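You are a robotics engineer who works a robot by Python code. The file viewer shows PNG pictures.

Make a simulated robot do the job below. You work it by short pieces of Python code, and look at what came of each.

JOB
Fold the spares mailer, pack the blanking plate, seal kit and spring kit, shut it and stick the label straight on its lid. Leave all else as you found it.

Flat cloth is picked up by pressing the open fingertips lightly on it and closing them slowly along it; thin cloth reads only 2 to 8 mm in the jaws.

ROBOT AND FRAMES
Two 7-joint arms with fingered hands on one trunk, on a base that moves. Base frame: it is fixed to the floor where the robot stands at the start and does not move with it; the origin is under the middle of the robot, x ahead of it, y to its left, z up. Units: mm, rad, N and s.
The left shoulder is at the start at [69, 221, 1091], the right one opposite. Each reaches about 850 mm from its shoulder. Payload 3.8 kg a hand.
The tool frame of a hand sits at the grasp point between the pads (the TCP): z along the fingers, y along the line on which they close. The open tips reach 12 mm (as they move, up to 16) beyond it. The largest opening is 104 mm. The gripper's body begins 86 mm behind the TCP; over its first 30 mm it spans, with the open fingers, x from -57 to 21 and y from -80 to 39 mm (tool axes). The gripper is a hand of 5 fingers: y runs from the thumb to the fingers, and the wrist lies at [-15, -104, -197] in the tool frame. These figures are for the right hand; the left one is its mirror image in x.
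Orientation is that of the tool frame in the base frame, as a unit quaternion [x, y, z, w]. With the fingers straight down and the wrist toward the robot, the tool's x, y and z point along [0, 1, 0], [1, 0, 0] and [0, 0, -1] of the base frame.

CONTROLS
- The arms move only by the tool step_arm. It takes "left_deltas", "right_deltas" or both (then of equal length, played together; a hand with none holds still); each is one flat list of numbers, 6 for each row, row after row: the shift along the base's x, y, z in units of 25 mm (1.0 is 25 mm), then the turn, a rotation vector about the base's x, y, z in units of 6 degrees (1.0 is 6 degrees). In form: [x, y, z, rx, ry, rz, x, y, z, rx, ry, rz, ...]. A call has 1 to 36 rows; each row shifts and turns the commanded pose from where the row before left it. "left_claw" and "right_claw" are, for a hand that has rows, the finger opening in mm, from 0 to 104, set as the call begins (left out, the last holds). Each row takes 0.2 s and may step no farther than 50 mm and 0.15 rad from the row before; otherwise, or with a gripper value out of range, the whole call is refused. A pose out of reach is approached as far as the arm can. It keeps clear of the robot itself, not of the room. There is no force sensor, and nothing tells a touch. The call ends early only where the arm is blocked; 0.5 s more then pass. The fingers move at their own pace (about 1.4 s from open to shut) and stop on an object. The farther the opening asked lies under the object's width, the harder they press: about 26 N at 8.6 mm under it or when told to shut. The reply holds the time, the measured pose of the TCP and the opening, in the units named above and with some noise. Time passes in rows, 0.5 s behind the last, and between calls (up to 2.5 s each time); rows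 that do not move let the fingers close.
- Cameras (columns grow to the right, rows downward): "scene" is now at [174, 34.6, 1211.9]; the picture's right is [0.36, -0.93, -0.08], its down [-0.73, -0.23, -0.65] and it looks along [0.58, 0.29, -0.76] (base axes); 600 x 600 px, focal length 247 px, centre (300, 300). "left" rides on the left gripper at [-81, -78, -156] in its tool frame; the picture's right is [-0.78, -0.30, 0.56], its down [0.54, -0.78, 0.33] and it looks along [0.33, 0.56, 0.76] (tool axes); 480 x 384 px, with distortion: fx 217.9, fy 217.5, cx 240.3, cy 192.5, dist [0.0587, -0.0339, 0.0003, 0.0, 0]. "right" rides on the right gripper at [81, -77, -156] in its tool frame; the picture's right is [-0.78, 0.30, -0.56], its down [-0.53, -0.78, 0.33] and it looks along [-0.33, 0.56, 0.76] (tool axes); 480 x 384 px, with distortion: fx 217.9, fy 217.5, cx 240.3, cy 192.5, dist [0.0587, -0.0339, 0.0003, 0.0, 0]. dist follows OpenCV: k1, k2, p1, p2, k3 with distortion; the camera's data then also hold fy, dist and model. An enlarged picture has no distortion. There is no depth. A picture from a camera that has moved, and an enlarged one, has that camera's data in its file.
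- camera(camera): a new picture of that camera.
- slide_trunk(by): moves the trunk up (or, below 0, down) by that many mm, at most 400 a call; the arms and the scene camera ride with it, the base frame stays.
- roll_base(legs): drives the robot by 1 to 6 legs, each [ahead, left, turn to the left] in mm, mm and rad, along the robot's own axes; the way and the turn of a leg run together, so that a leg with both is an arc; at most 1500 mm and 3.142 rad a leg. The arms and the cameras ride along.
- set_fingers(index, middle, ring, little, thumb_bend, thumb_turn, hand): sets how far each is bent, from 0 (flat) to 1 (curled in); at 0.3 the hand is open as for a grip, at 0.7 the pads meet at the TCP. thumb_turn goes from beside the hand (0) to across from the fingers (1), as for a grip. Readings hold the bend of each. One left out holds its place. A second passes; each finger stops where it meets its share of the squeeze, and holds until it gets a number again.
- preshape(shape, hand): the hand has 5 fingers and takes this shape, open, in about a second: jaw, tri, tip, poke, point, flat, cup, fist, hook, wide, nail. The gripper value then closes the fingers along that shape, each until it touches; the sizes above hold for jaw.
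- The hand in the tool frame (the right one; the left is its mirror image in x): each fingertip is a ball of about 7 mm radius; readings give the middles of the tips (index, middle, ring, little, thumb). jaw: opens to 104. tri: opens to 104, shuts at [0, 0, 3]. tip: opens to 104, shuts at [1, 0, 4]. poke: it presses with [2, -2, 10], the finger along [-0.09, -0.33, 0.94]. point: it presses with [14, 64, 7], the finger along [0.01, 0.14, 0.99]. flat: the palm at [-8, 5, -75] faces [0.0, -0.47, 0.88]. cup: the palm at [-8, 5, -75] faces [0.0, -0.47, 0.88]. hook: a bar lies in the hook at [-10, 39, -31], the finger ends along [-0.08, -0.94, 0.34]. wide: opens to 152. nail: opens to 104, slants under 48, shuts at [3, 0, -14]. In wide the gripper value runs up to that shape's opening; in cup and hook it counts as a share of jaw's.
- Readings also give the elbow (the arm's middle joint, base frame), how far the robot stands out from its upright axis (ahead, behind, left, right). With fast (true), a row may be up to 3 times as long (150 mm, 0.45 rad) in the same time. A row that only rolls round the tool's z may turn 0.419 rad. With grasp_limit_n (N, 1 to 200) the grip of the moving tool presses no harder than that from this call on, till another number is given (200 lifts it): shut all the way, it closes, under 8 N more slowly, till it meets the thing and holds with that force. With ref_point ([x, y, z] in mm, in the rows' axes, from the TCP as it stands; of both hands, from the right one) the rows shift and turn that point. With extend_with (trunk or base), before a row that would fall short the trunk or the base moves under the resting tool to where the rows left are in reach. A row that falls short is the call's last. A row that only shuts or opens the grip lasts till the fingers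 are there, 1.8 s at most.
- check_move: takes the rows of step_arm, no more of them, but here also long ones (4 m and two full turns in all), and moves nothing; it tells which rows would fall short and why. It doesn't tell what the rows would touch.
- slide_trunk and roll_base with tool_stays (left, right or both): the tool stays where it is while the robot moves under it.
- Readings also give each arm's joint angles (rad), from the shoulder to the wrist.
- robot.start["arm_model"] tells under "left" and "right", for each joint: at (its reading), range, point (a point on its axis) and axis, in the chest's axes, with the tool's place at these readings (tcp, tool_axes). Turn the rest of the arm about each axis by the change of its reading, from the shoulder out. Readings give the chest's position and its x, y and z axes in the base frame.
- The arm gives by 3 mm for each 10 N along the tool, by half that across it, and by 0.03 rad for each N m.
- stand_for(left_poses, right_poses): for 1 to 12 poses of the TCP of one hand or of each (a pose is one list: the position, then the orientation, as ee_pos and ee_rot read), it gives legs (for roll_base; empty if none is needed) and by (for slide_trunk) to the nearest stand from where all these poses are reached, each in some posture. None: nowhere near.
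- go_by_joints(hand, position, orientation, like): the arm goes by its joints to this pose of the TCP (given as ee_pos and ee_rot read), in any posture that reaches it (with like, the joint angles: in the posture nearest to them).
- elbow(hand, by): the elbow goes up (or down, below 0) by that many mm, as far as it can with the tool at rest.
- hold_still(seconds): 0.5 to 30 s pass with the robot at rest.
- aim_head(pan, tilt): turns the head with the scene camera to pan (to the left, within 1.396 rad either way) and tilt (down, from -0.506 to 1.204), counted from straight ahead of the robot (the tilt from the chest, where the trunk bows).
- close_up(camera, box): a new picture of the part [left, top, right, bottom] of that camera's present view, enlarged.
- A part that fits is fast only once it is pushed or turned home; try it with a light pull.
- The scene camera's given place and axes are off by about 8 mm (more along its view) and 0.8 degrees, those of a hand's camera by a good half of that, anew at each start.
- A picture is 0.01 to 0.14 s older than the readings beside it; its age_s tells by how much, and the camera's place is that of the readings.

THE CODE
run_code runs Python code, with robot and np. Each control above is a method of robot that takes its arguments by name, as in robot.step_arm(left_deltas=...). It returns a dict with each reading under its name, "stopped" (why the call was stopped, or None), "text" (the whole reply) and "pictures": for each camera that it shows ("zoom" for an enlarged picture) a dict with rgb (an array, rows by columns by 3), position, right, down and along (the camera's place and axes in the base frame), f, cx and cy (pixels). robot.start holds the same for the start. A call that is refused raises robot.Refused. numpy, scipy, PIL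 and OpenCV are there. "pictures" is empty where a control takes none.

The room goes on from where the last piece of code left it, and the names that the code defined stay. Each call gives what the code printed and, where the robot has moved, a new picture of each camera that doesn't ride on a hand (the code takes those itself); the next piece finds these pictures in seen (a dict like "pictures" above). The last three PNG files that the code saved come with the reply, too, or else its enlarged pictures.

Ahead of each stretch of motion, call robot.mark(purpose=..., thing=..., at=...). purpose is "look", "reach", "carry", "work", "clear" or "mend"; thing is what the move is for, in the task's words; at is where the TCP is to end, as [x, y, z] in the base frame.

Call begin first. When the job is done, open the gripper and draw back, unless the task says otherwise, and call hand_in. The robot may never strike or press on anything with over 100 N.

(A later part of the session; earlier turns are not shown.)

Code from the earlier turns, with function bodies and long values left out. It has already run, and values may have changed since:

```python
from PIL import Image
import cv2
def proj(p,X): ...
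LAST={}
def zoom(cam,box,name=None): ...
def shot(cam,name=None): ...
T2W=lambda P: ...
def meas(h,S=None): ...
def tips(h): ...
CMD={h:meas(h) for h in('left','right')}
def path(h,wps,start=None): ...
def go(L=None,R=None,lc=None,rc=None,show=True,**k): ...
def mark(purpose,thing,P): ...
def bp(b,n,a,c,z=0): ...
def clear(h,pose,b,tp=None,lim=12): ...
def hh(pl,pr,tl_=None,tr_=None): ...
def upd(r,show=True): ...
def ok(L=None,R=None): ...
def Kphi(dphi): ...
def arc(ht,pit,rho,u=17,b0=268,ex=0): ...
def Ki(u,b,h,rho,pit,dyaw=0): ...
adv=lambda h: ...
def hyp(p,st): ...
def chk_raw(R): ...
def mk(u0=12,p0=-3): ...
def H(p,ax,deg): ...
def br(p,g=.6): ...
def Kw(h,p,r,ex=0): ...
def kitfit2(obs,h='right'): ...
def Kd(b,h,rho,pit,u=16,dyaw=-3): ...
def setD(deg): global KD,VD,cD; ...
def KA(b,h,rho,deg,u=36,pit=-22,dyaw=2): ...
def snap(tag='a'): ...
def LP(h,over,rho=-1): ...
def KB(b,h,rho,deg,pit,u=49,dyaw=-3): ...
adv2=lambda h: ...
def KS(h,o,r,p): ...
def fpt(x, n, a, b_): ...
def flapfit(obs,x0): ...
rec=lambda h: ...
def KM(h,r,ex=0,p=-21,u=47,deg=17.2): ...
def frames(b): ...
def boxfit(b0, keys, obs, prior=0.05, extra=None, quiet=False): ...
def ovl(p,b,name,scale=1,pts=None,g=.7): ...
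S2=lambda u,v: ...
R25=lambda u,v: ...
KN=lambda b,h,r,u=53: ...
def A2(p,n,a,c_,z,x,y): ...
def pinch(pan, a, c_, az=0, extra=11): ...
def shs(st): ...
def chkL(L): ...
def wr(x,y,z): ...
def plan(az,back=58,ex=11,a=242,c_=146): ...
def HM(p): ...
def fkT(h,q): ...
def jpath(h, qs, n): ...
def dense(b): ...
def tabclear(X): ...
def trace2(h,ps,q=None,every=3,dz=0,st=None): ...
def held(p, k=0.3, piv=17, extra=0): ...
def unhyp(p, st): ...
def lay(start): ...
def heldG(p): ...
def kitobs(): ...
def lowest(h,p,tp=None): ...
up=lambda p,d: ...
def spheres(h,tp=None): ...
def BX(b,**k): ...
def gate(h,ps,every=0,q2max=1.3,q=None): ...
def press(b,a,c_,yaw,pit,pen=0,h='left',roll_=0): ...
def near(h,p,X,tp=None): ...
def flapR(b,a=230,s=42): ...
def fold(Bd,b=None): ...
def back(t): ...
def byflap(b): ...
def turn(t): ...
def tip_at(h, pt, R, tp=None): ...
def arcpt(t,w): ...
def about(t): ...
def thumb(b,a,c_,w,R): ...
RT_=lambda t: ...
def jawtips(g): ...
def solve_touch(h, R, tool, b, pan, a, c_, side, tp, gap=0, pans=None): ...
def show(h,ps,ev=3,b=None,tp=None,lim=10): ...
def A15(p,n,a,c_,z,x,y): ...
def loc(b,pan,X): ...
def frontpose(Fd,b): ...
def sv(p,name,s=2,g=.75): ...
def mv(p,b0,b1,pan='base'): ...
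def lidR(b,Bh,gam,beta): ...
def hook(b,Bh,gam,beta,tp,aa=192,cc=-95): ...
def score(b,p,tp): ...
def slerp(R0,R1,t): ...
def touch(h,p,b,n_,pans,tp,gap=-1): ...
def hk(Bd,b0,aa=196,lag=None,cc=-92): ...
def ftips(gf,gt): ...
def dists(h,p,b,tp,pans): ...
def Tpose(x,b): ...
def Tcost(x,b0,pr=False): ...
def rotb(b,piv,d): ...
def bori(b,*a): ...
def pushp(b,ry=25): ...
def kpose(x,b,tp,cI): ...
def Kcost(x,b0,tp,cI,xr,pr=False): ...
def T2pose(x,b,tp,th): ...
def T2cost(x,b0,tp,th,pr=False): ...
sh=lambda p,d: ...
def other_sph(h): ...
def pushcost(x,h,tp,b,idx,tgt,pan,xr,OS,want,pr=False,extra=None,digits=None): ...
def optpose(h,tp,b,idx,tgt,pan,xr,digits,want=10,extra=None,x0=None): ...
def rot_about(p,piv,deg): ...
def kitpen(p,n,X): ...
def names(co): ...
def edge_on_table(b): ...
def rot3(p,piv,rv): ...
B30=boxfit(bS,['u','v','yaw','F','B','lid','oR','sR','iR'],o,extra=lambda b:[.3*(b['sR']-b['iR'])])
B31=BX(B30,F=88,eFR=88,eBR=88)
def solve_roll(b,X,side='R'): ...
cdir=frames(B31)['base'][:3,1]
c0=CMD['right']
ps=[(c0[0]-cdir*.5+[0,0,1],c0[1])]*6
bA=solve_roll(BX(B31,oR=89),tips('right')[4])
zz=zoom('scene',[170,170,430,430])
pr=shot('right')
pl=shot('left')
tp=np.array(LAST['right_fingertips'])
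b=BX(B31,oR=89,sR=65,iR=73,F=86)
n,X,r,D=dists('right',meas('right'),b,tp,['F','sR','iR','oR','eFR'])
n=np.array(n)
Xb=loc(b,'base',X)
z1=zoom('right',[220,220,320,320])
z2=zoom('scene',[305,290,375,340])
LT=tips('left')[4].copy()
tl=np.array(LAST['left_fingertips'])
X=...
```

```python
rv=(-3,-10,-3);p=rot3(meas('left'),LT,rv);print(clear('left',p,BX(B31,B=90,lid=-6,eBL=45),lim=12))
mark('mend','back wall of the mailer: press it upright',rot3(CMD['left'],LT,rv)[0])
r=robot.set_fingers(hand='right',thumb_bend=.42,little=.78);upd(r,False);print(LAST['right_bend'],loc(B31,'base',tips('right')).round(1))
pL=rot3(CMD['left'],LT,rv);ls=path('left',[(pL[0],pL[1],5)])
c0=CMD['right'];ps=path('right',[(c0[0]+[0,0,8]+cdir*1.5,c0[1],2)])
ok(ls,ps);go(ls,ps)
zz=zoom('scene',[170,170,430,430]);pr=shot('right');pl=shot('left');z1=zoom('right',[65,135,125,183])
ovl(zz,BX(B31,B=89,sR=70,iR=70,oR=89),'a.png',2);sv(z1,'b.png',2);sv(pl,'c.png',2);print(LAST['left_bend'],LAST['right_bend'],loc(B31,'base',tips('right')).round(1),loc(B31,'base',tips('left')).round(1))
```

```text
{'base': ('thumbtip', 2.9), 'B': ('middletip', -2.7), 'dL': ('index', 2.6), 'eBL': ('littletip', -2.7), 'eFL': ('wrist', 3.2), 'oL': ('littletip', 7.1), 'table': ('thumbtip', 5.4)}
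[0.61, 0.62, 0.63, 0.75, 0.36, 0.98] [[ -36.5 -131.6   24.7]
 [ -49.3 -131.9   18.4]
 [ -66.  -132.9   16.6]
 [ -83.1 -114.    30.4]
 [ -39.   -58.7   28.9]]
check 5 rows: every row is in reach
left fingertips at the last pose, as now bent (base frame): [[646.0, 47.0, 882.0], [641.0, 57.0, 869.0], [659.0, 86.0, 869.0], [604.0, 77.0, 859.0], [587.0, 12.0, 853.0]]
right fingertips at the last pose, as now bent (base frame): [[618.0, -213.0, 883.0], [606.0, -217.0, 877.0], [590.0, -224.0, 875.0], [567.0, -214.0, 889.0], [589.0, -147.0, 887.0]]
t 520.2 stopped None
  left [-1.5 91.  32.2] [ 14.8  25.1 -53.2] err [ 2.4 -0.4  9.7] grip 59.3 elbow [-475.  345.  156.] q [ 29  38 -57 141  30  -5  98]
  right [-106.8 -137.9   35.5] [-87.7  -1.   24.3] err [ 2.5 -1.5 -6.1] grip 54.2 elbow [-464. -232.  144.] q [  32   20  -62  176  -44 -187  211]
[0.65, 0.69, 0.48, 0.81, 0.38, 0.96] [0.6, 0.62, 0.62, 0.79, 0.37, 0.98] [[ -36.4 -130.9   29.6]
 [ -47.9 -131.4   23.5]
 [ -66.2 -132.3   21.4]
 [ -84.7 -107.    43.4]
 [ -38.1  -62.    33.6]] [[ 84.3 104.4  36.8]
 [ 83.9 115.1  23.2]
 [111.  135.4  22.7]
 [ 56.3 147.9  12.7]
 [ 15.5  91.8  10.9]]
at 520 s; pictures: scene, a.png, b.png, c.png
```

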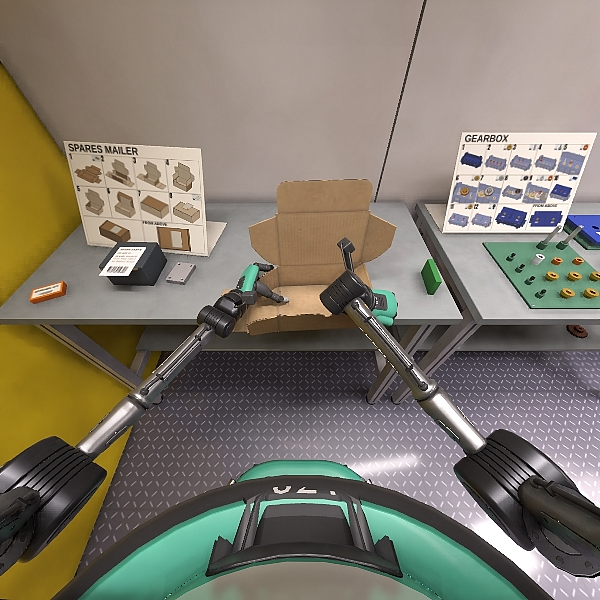

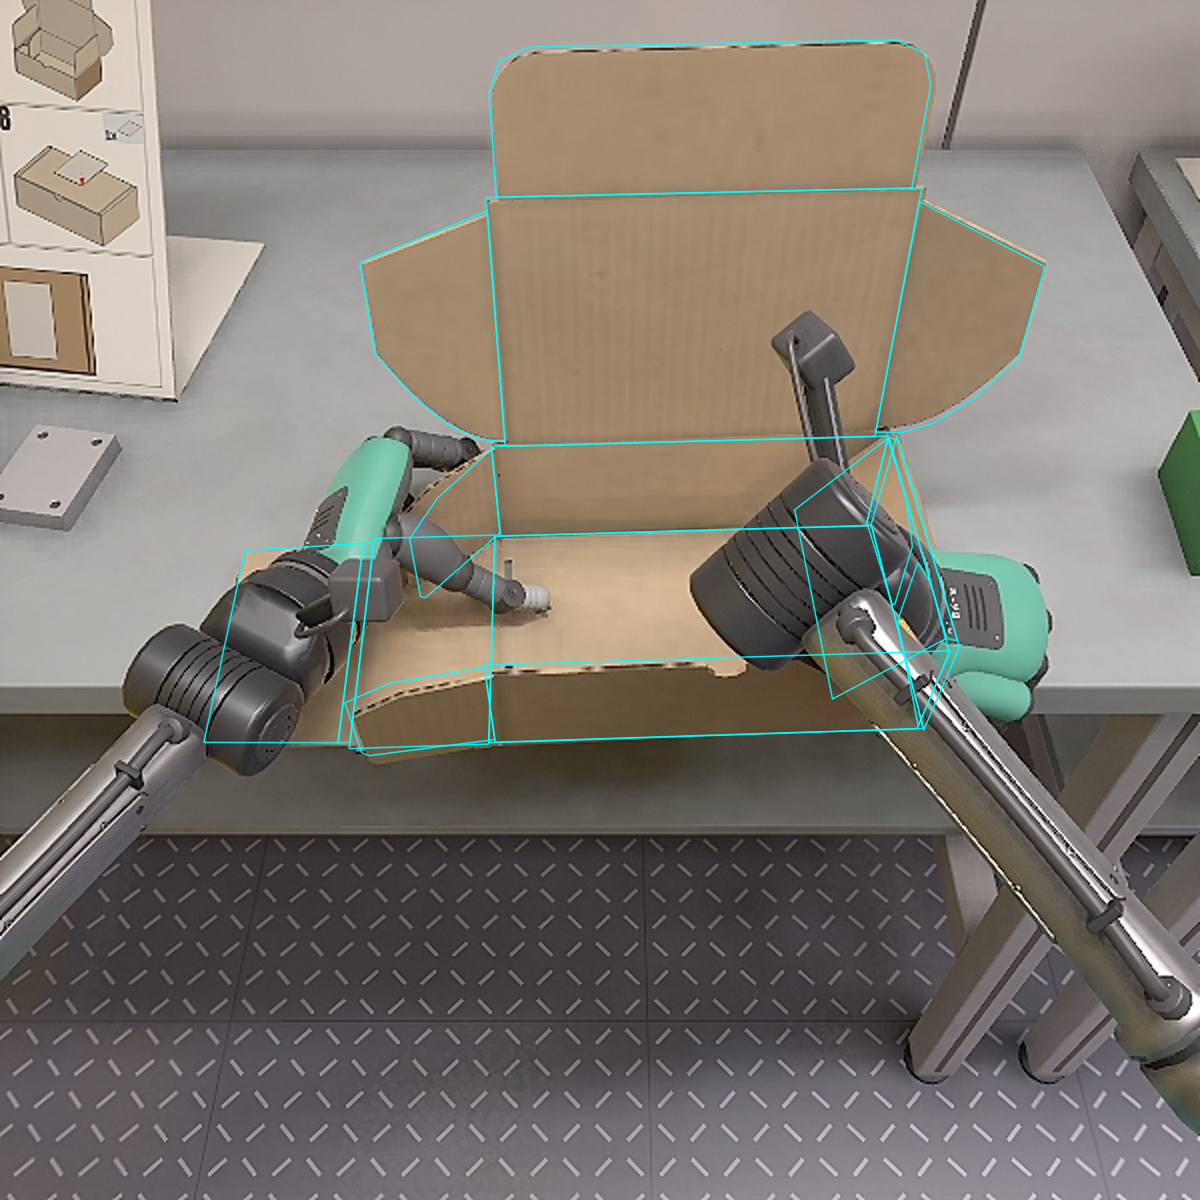

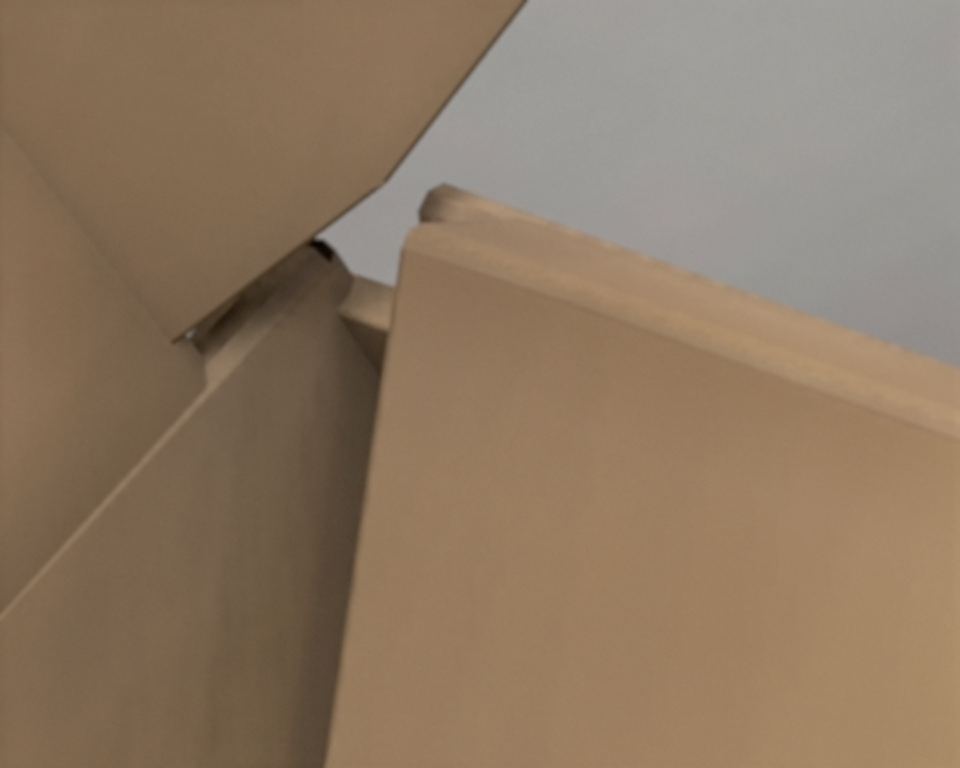

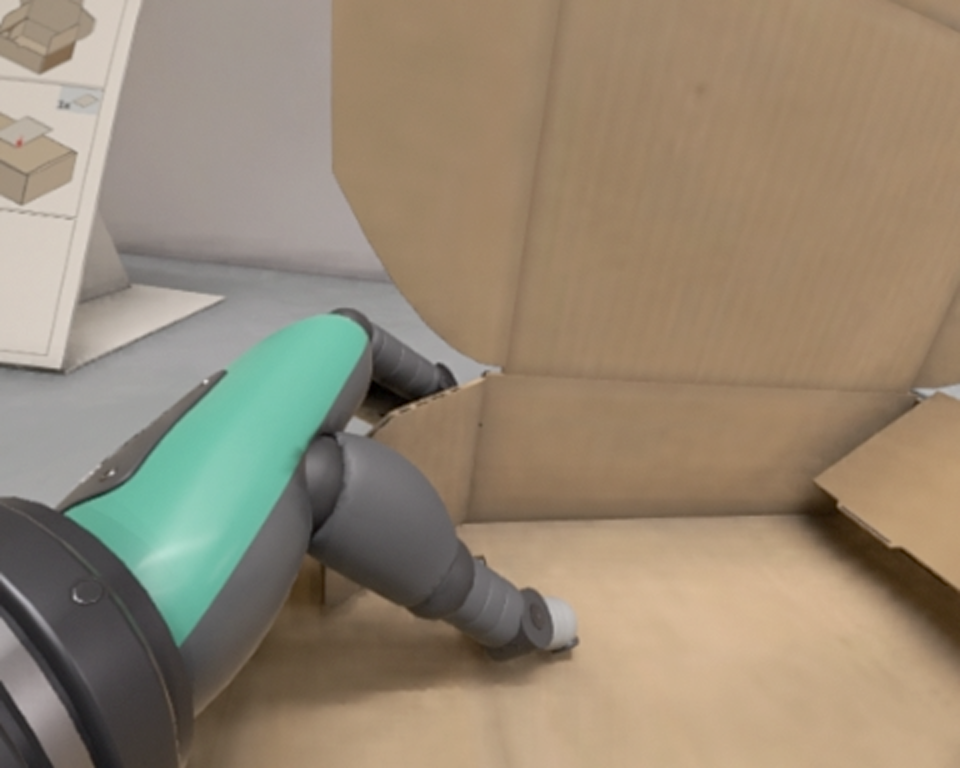

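```python
mark('work','right inner wall of the mailer: press it against the ears',CMD['right'][0])
r=robot.set_fingers(hand='right',index=.68,middle=.68,ring=.68,thumb_bend=.72);upd(r,False);print(LAST['right_bend'],loc(B31,'base',tips('right')).round(1))
c0=CMD['right'];ps=path('right',[(c0[0]+[0,0,-4],c0[1],6)]);go(None,ps)
bA=solve_roll(BX(B31,oR=89,B=89),tips('right')[4])
zz=zoom('scene',[170,170,430,430]);pr=shot('right');pl=shot('left');z1=zoom('right',[65,135,125,183])
ovl(pr,bA,'a.png',2);sv(z1,'b.png',1.5);sv(pl,'c.png',2);print(bA['sR'],LAST['left_bend'],LAST['right_bend'],loc(B31,'base',tips('right')).round(1))
```

```text
[0.63, 0.66, 0.66, 0.77, 0.52, 0.99] [[ -32.  -131.9   33.1]
 [ -48.7 -129.7   25.2]
 [ -65.3 -128.8   22.5]
 [ -83.5 -114.1   39.8]
 [ -37.6  -75.8   33.2]]
t 522.4 stopped None
  left [-1.6 91.  32.4] [ 15.   25.  -53.1] err [ 2.3 -0.3  9.9] grip 59.2 elbow [-471.  346.  152.] q [ 29  38 -57 141  31  -5  98]
  right [-108.  -141.8   34.7] [-87.6  -0.5  24.3] err [ 1.4 -5.4 -2.9] grip 41.9 elbow [-465. -235.  146.] q [  32   21  -62  176  -44 -186  211]
74.85778031757508 [0.65, 0.69, 0.48, 0.81, 0.38, 0.96] [0.63, 0.67, 0.68, 0.78, 0.51, 0.99] [[ -33.6 -133.1   31.5]
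 [ -49.6 -129.7   23.8]
 [ -67.1 -129.9   21.8]
 [ -85.2 -111.9   41.1]
 [ -39.4  -76.    31.6]]
at 522 s; pictures: scene, a.png, b.png, c.png
```

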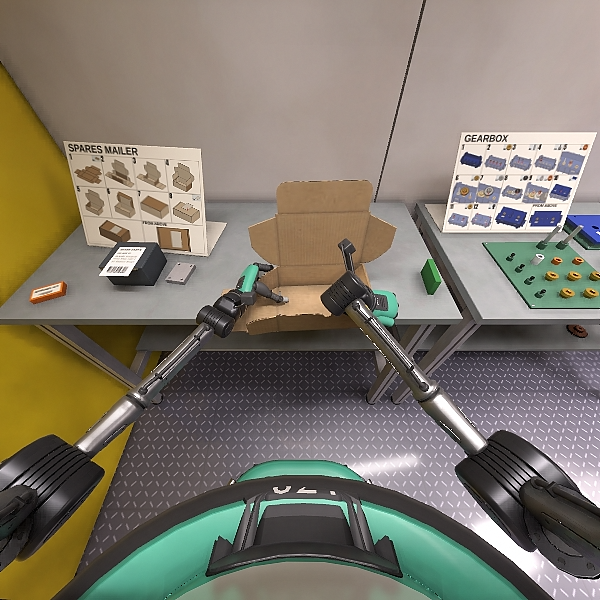

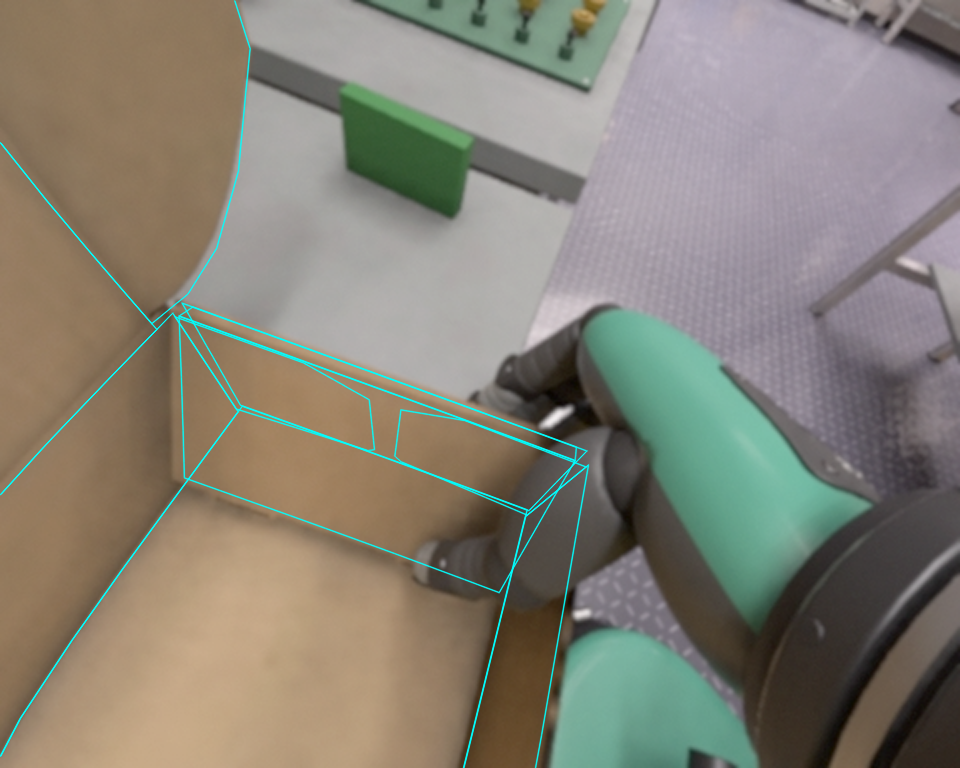

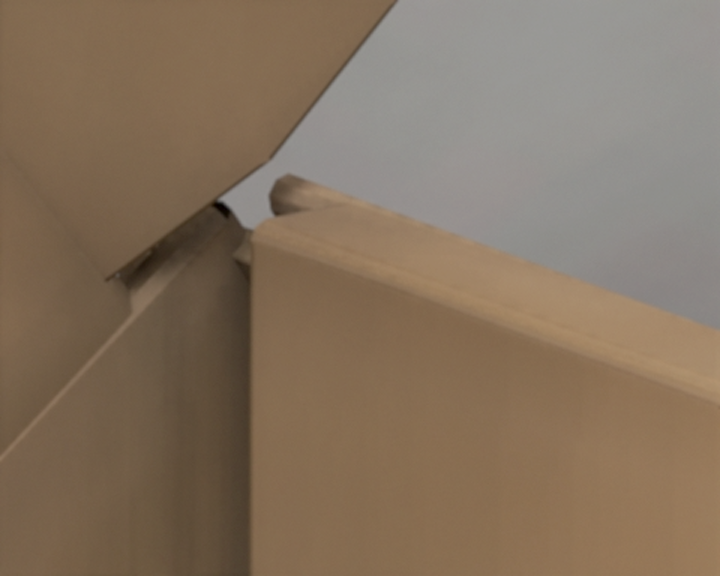

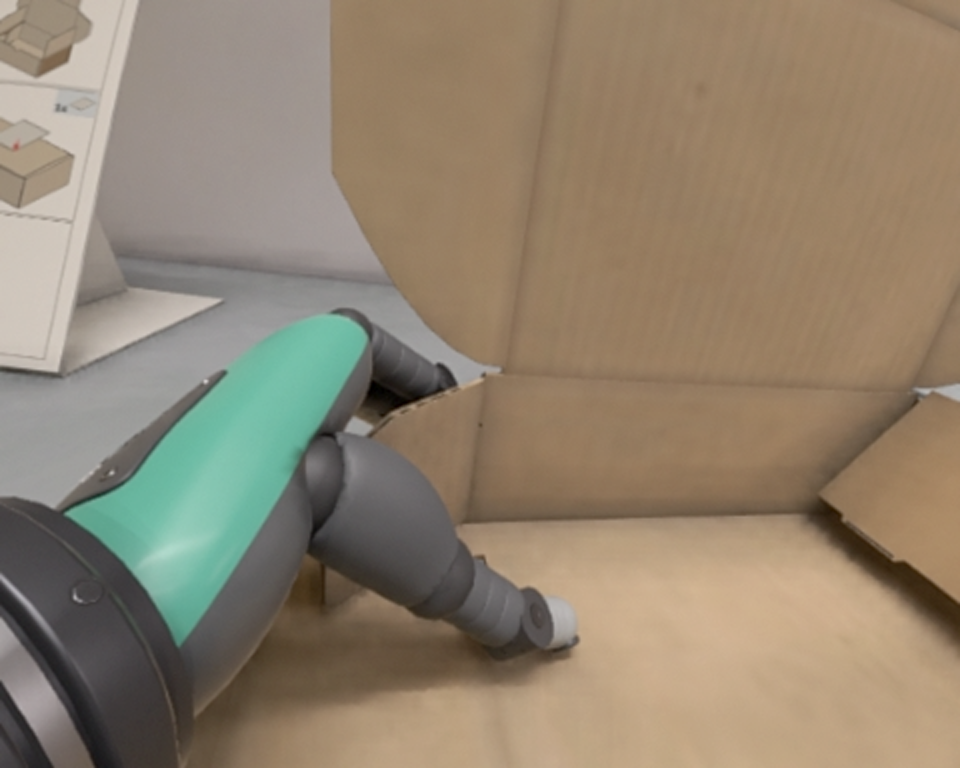

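```python
z3=zoom('left',[400,235,480,315]);im=z3['rgb'].astype(float)
im=np.clip((im/255)**.5*330-40,0,255).astype(np.uint8);Image.fromarray(cv2.resize(im,None,fx=2,fy=2,interpolation=cv2.INTER_CUBIC)).save('a.png')
z4=zoom('right',[200,200,310,330]);sv(z4,'b.png',2,.55)
o=[];A2(pl,'iR',70,-273,0,820,495);A2(pl,'iR',73,-201,0,931,395);A2(pl,'base',75,-114,1.3,850,512);A2(pl,'B',151,115.5,0,485,376)
for s_,i_ in[(75,75),(80,68)]:
    b=BX(B31,B=89,oR=89,sR=s_,iR=i_);print(proj(pl,T2W(np.array([bp(b,'iR',70,-273,-1.3),bp(b,'iR',73,-201,-1.3),bp(b,'B',151,-115.5),bp(b,'iR',53,-276),bp(b,'iR',27,-276)])))*2)
print(np.round(LAST['right_fingertips'],1))
```

```text
[[819.5 495.1]
 [930.7 392. ]
 [922.3 393.6]
 [845.3 522.6]
 [897.3 563.5]]
[[816.8 493.9]
 [929.9 392.9]
 [922.3 393.6]
 [842.3 521.4]
 [894.3 562.4]]
[[  7.2  14.2   5.1]
 [-10.5  10.8   5.6]
 [-27.3  11.    0.2]
 [-35.9  -7.2 -24.6]
 [  1.9 -42.9   3.2]]
at 522 s; pictures: a.png, b.png
```

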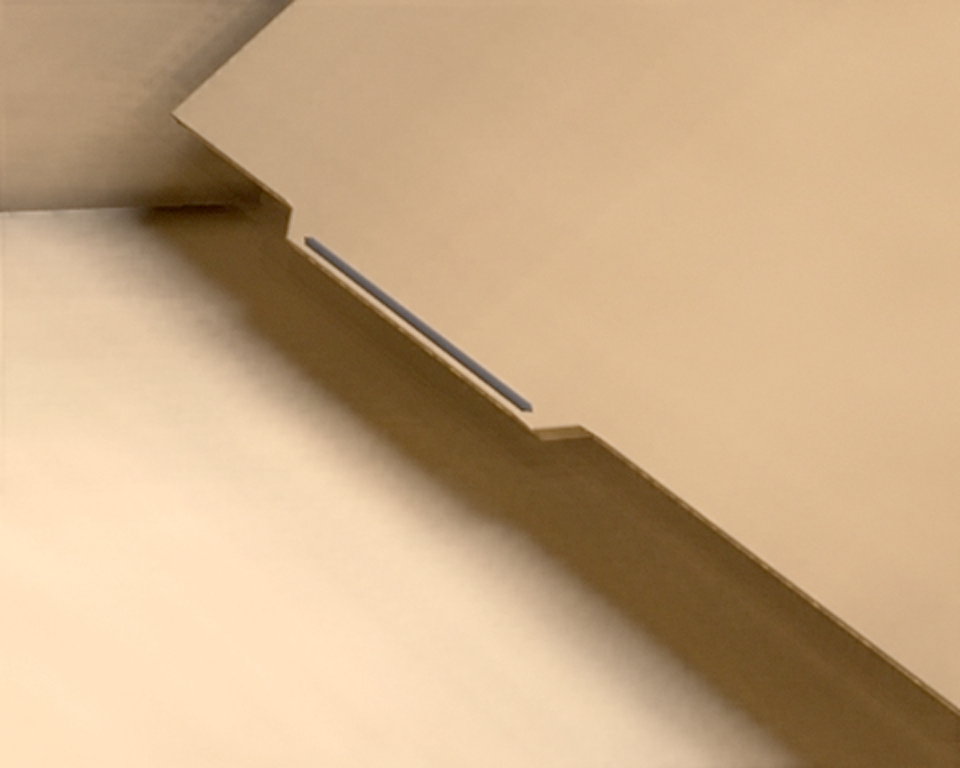

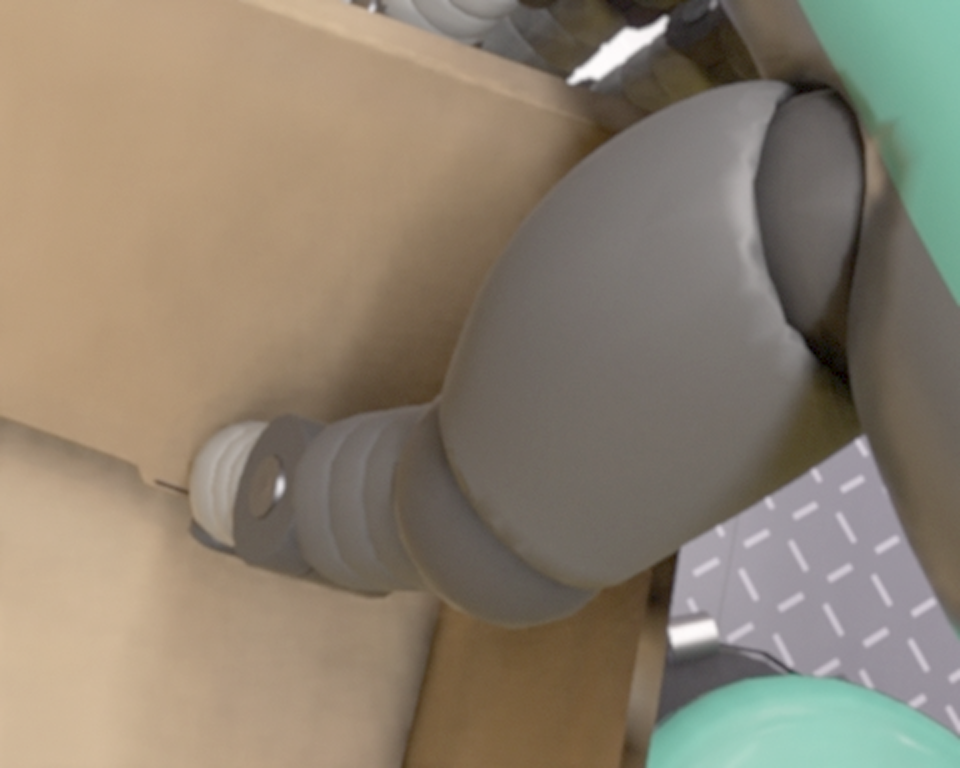

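```python
c0=CMD['right'];p=(c0[0]-cdir*14+[0,0,-7],c0[1])
mark('work','right inner wall of the mailer: press it against the ears',p[0])
ps=path('right',[(c0[0]-cdir*6+[0,0,-1],c0[1],2),(p[0],p[1],4)]);ok(None,ps);go(None,ps)
bA=solve_roll(BX(B31,oR=89,B=89),tips('right')[4])
zz=zoom('scene',[170,170,430,430]);pr=shot('right');pl=shot('left');z1=zoom('right',[55,135,115,183])
ovl(zz,bA,'a.png',2);sv(z1,'b.png',1.5);ovl(pl,bA,'c.png',2);print(bA['sR'],LAST['left_bend'],LAST['right_bend'],loc(B31,'base',tips('right')).round(1),np.round(LAST['right_fingertips'],1))
```

```text
check 6 rows: every row is in reach
right fingertips at the last pose, as now bent (base frame): [[625.0, -224.0, 874.0], [609.0, -227.0, 867.0], [593.0, -233.0, 864.0], [570.0, -223.0, 884.0], [600.0, -173.0, 875.0]]
t 523.8 stopped None
  left [-1.5 91.  32.3] [ 15.   25.2 -53.3] err [ 2.4 -0.4  9.8] grip 59.2 elbow [-475.  346.  153.] q [ 29  38 -57 141  30  -5  98]
  right [-106.4 -149.5   26.3] [-87.6  -1.   24.2] err [ 2.5  0.9 -4.4] grip 41.8 elbow [-470. -242.  141.] q [  30   23  -60  176  -42 -183  211]
79.84667352676702 [0.65, 0.69, 0.48, 0.81, 0.38, 0.96] [0.63, 0.71, 0.71, 0.78, 0.53, 0.99] [[ -32.3 -140.8   23. ]
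 [ -50.2 -132.8   17.9]
 [ -65.7 -131.    15.4]
 [ -83.7 -122.6   32.4]
 [ -39.   -83.7   23.4]] [[  7.2  14.2   5.1]
 [-11.2   6.3   2.6]
 [-26.4   4.5  -1.5]
 [-35.9  -4.2 -24.2]
 [  1.  -42.9   3. ]]
at 524 s; pictures: scene, a.png, b.png, c.png
```

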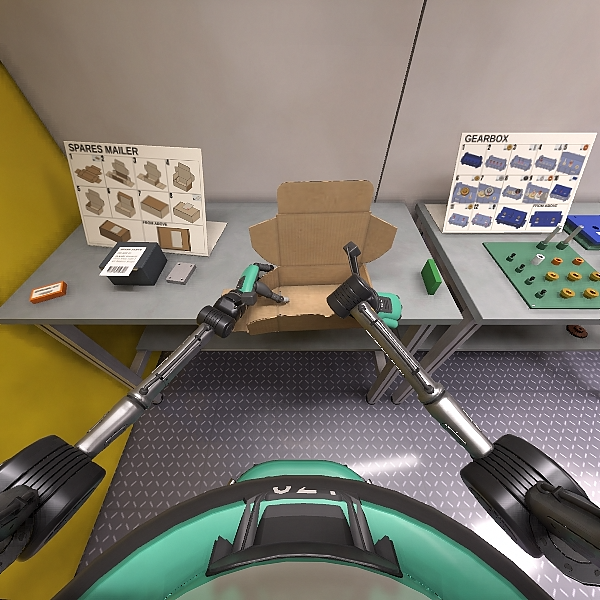

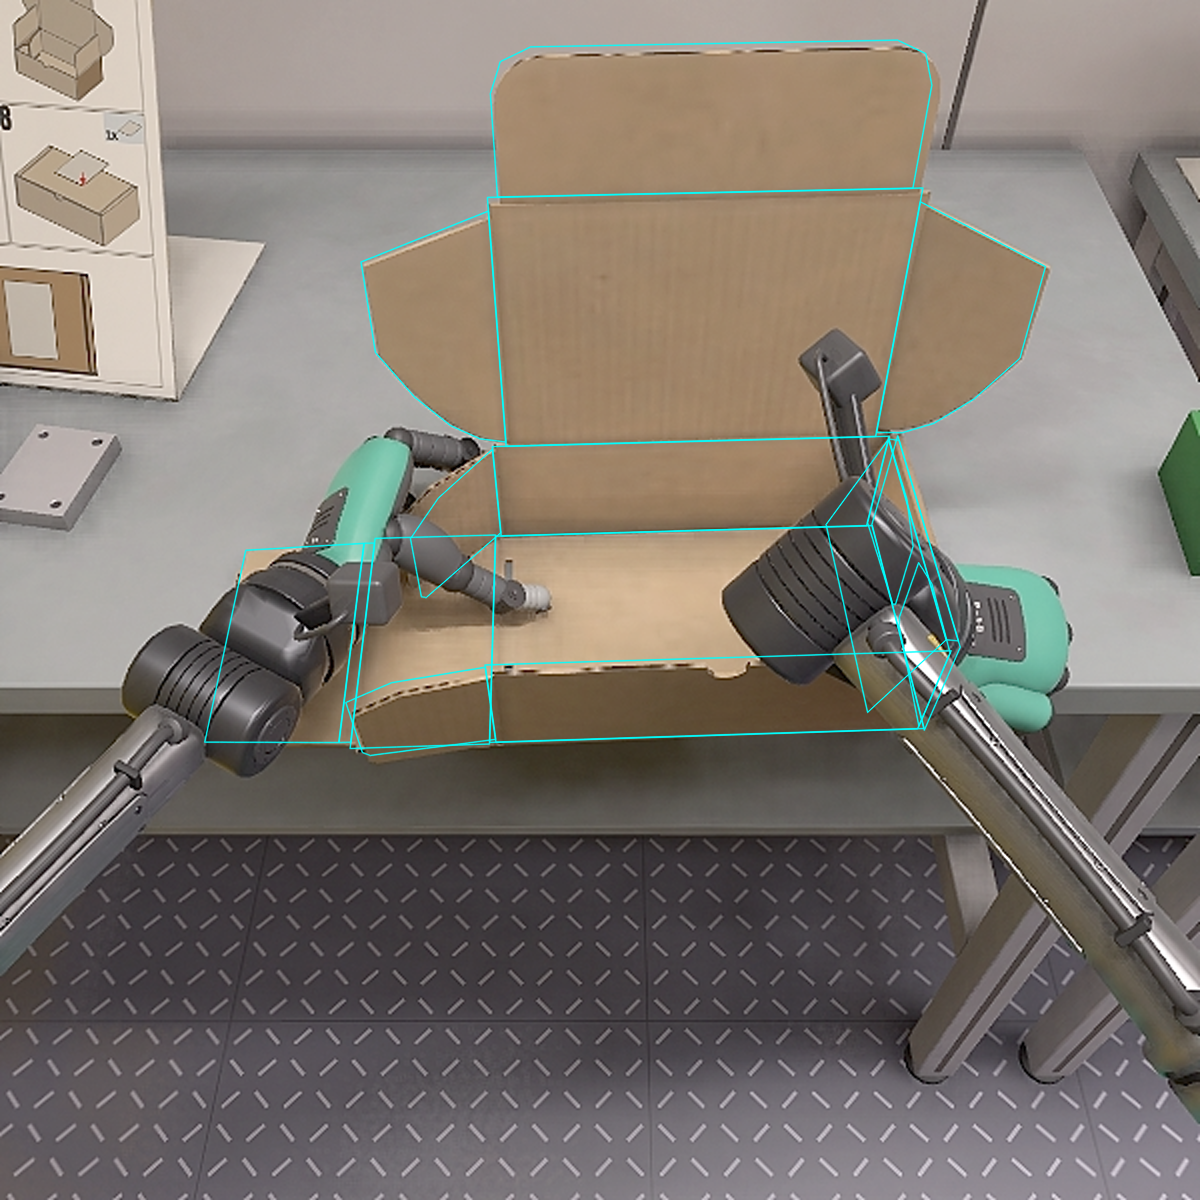

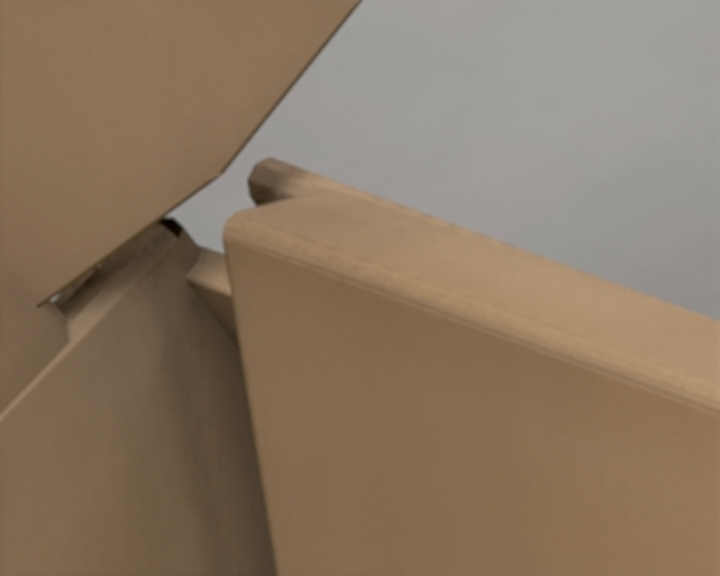

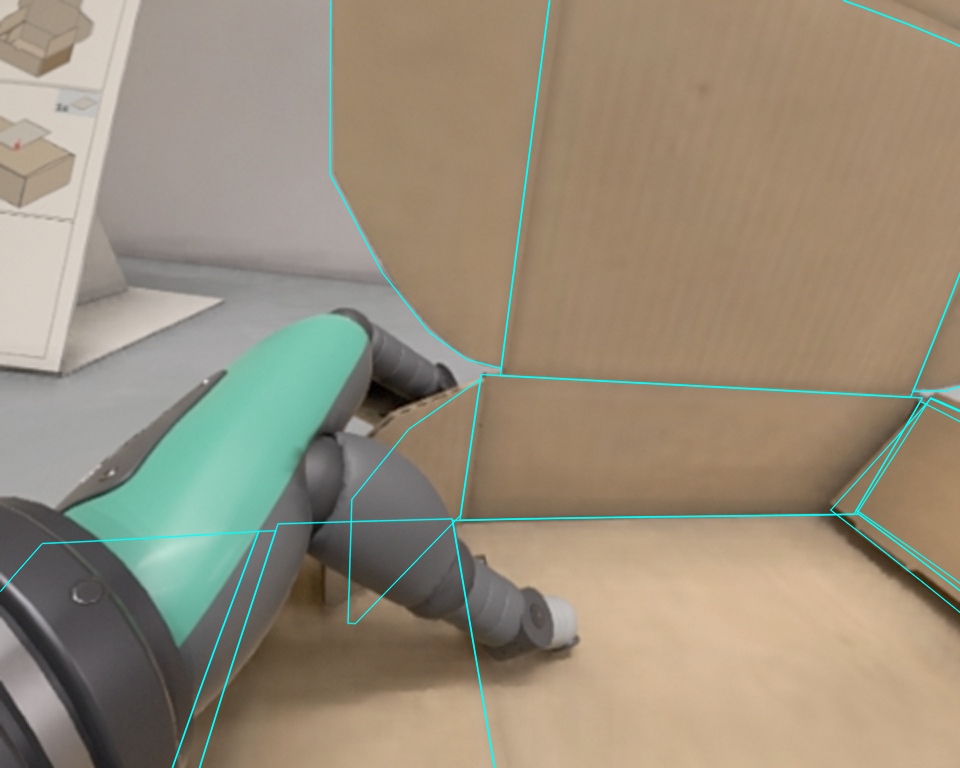

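```python
c0=CMD['right'];p=(c0[0]+cdir*7.5+[-1,0,-1],c0[1])
mark('work','right inner wall of the mailer: press its tabs into the slots',p[0])
go(None,path('right',[(p[0],p[1],3)]),rc=20,show=False);print(LAST['right_bend'],loc(B31,'base',tips('right')).round(1),LAST['right_grip_width'])
go(None,[p]*3,rc=0)
bA=solve_roll(BX(B31,oR=89,B=89),tips('right')[4])
zz=zoom('scene',[170,170,430,430]);pr=shot('right');pl=shot('left');z1=zoom('right',[55,135,115,183])
ovl(pr,bA,'a.png',2);sv(z1,'b.png',1.5);sv(pl,'c.png',2);print(bA['sR'],LAST['left_bend'],LAST['right_bend'],loc(B31,'base',tips('right')).round(1),np.round(LAST['right_fingertips'],1))
```

```text
[0.61, 0.62, 0.63, 0.62, 0.65, 1.0] [[ -34.5 -138.5   23.1]
 [ -49.8 -135.9   16.4]
 [ -65.8 -135.5   13.7]
 [ -86.1 -139.9   19.5]
 [ -39.7 -104.9   22.4]] 17.0
t 526.4 stopped None
  left [-1.3 90.6 32.4] [ 15.1  25.2 -53.3] err [ 2.6 -0.7  9.9] grip 59.2 elbow [-474.  344.  152.] q [ 29  38 -57 141  30  -5  98]
  right [-107.6 -144.8   24.6] [-87.7  -0.8  24.1] err [ 2.5 -1.9 -5. ] grip 0.3 elbow [-466. -237.  142.] q [  30   22  -61  174  -44 -183  212]
92.84905804930217 [0.65, 0.69, 0.48, 0.81, 0.38, 0.96] [0.68, 0.7, 0.7, 0.72, 0.67, 1.0] [[ -33.  -127.6   21.3]
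 [ -51.7 -128.8   15.7]
 [ -66.9 -129.    11.7]
 [ -85.7 -123.5   16.6]
 [ -41.5 -109.5   20.7]] [[  7.5   5.7   5.4]
 [-11.8   7.    2.9]
 [-27.3   7.2   0.3]
 [-42.5   1.6 -11.8]
 [ -0.5 -12.4   2.7]]
at 526 s; pictures: scene, a.png, b.png, c.png
```

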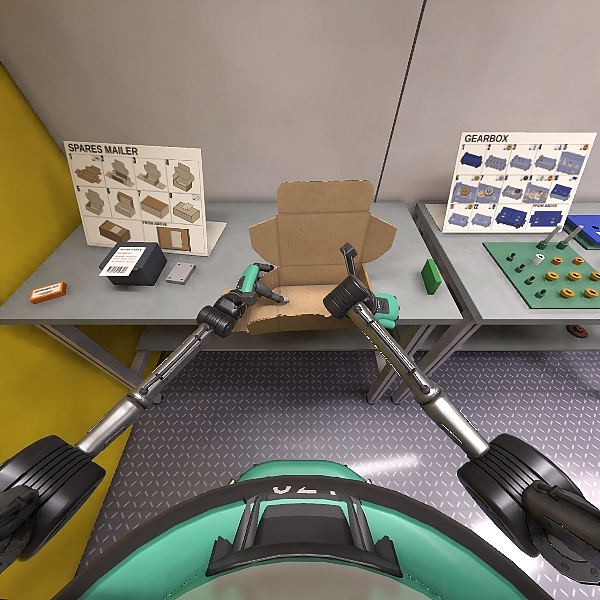

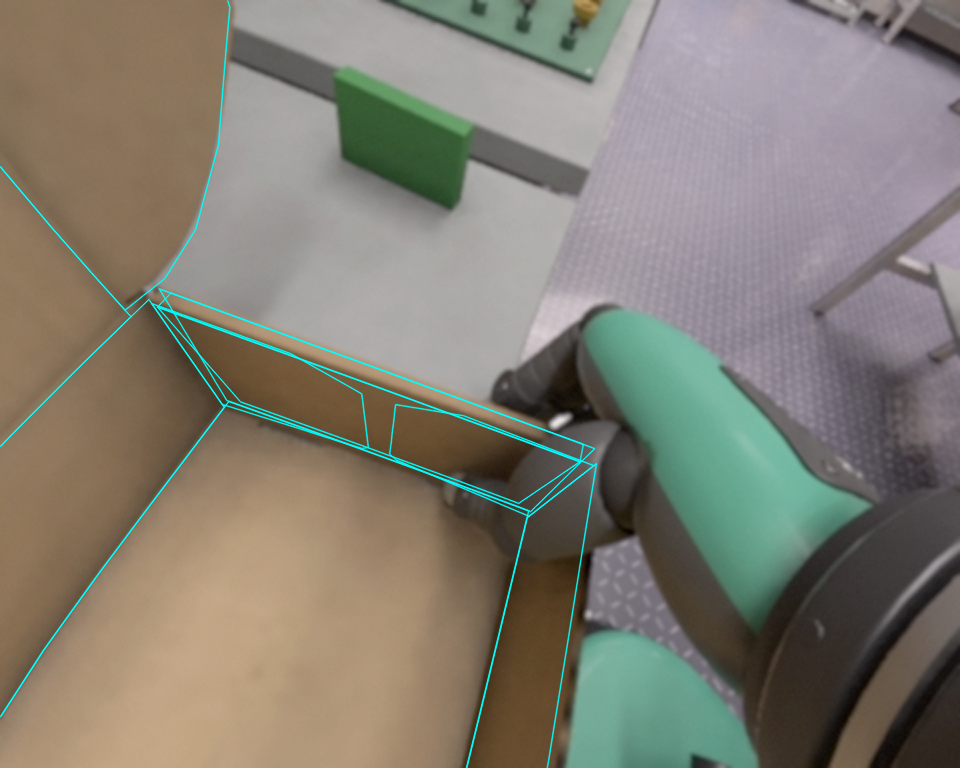

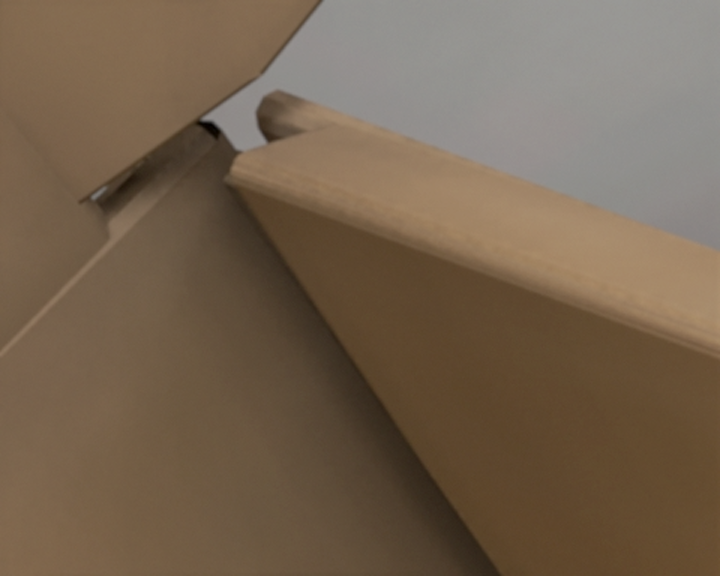

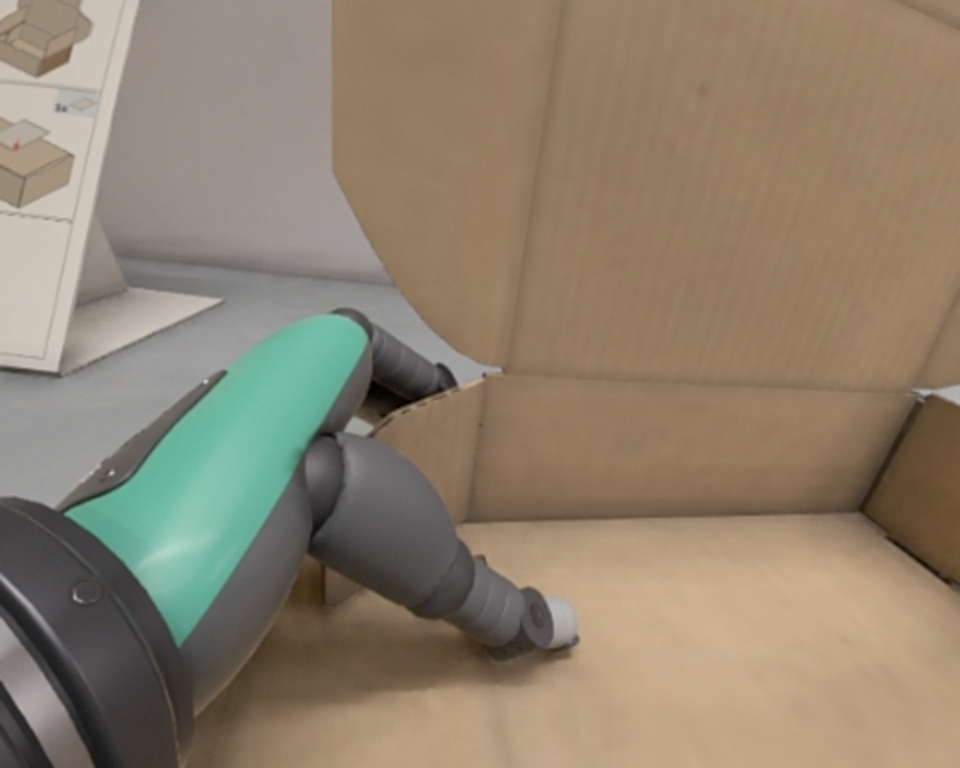

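```python
z3=zoom('left',[425,250,480,300]);z4=zoom('right',[105,190,185,250])
def gain(z,name,s=2):
    im=z['rgb'].astype(float);im=np.clip((im/255)**.5*330-40,0,255).astype(np.uint8);Image.fromarray(cv2.resize(im,None,fx=s,fy=s,interpolation=cv2.INTER_CUBIC)).save(name)
gain(z3,'a.png');gain(z4,'b.png')
print([k for k in LAST])
```

```text
['stopped', 't', 'left_ee_pos', 'left_ee_rot', 'left_grip_width', 'left_shape', 'left_bend', 'left_fingertips', 'left_joint angles', 'left_elbow', 'right_ee_pos', 'right_ee_rot', 'right_grip_width', 'right_shape', 'right_bend', 'right_fingertips', 'right_joint angles', 'right_elbow', 'trunk travel left (down, up)', 'robot x, y, heading', 'stands out', 'chest position', 'chest axes', 'head pan, tilt', 'arm_model', "left joints allow a turn about the tool's z of", "right joints allow a turn about the tool's z of", 'stopped in row 9 (right hand)', 'stopped in row 6 (left hand)', 'left hand out of reach, approached as far as the arm can', 'right hand out of reach, approached as far as the arm can', 'cut short', 'stopped in row 3 (right hand)']
at 526 s; pictures: a.png, b.png
```

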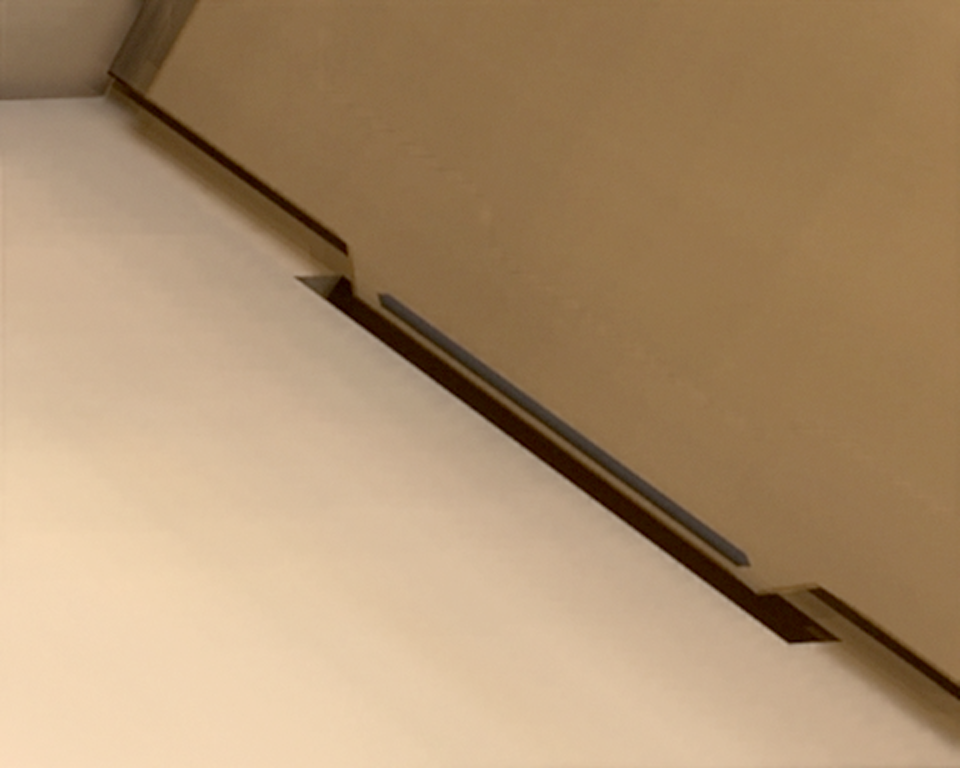

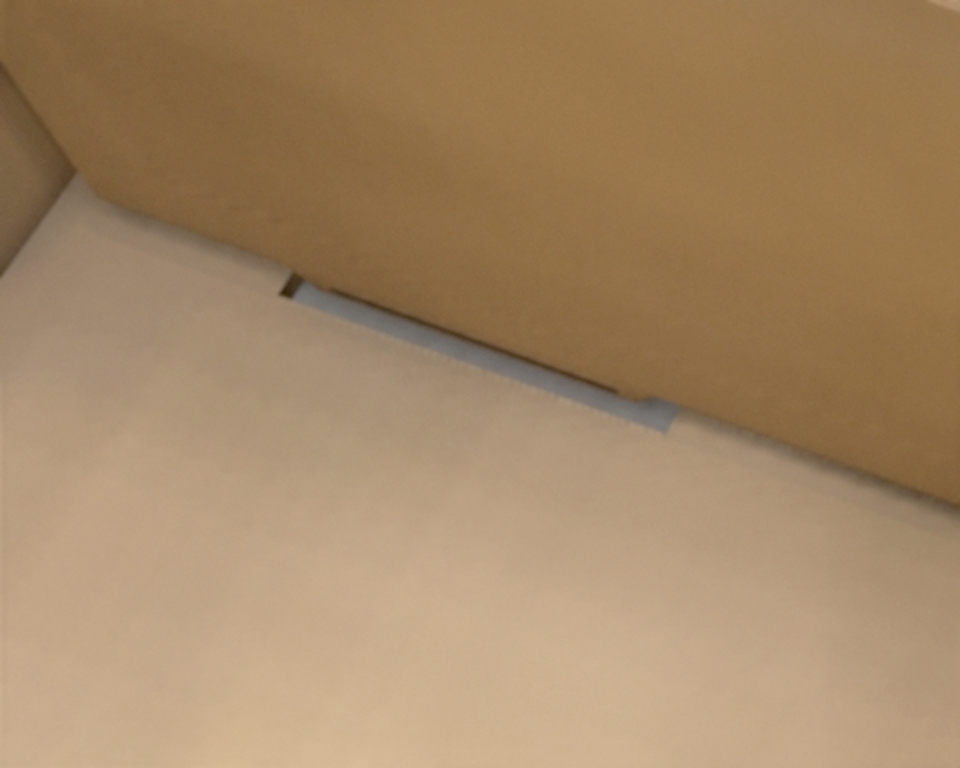

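```python
c0=CMD['right'];p=(c0[0]-cdir*1.5+[1.5,0,-15],c0[1])
mark('work','right inner wall of the mailer: press its tabs into the slots',p[0])
r=go(None,path('right',[(p[0],p[1],5)])+[p]*2)
print([l for l in r['text'].split('\n') if not l.startswith(('left','right'))])
z3=zoom('left',[425,250,480,300]);z1=zoom('right',[55,135,115,183]);gain(z3,'a.png');sv(z1,'b.png',1.5)
print(LAST['right_bend'],loc(B31,'base',tips('right')).round(1))
```

```text
t 527.9 stopped None
  left [-3.3 90.4 32.9] [ 15.1  25.4 -53.3] err [ 0.6 -1.  10.4] grip 59.2 elbow [-474.  344.  153.] q [ 29  37 -57 140  30  -4  98]
  right [-107.7 -144.9   23.4] [-87.6  -0.7  25. ] err [ 0.9 -0.5  8.7] grip 1.0 elbow [-469. -240.  146.] q [  30   23  -62  174  -43 -182  214]
['t: 527.9', 'trunk travel left (down, up): [-338.0, 119.0]', 'robot x, y, heading: [97.7, -198.9, 0.328]', 'stands out: [634.0, 369.0, 389.0, 339.0]', 'chest position: [76.1, -204.7, 1266.9]', 'chest axes: [[0.946, 0.3222, -0.0348], [-0.3224, 0.9466, -0.0009], [0.0327, 0.0121, 0.9994]]', 'head pan, tilt: [-0.002, 0.852]']
[0.69, 0.71, 0.7, 0.72, 0.67, 1.0] [[ -34.4 -128.1   19.7]
 [ -50.1 -128.    15.5]
 [ -66.9 -129.3   10. ]
 [ -85.6 -123.6   15. ]
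 [ -41.4 -109.6   19.5]]
at 528 s; pictures: scene, a.png, b.png
```

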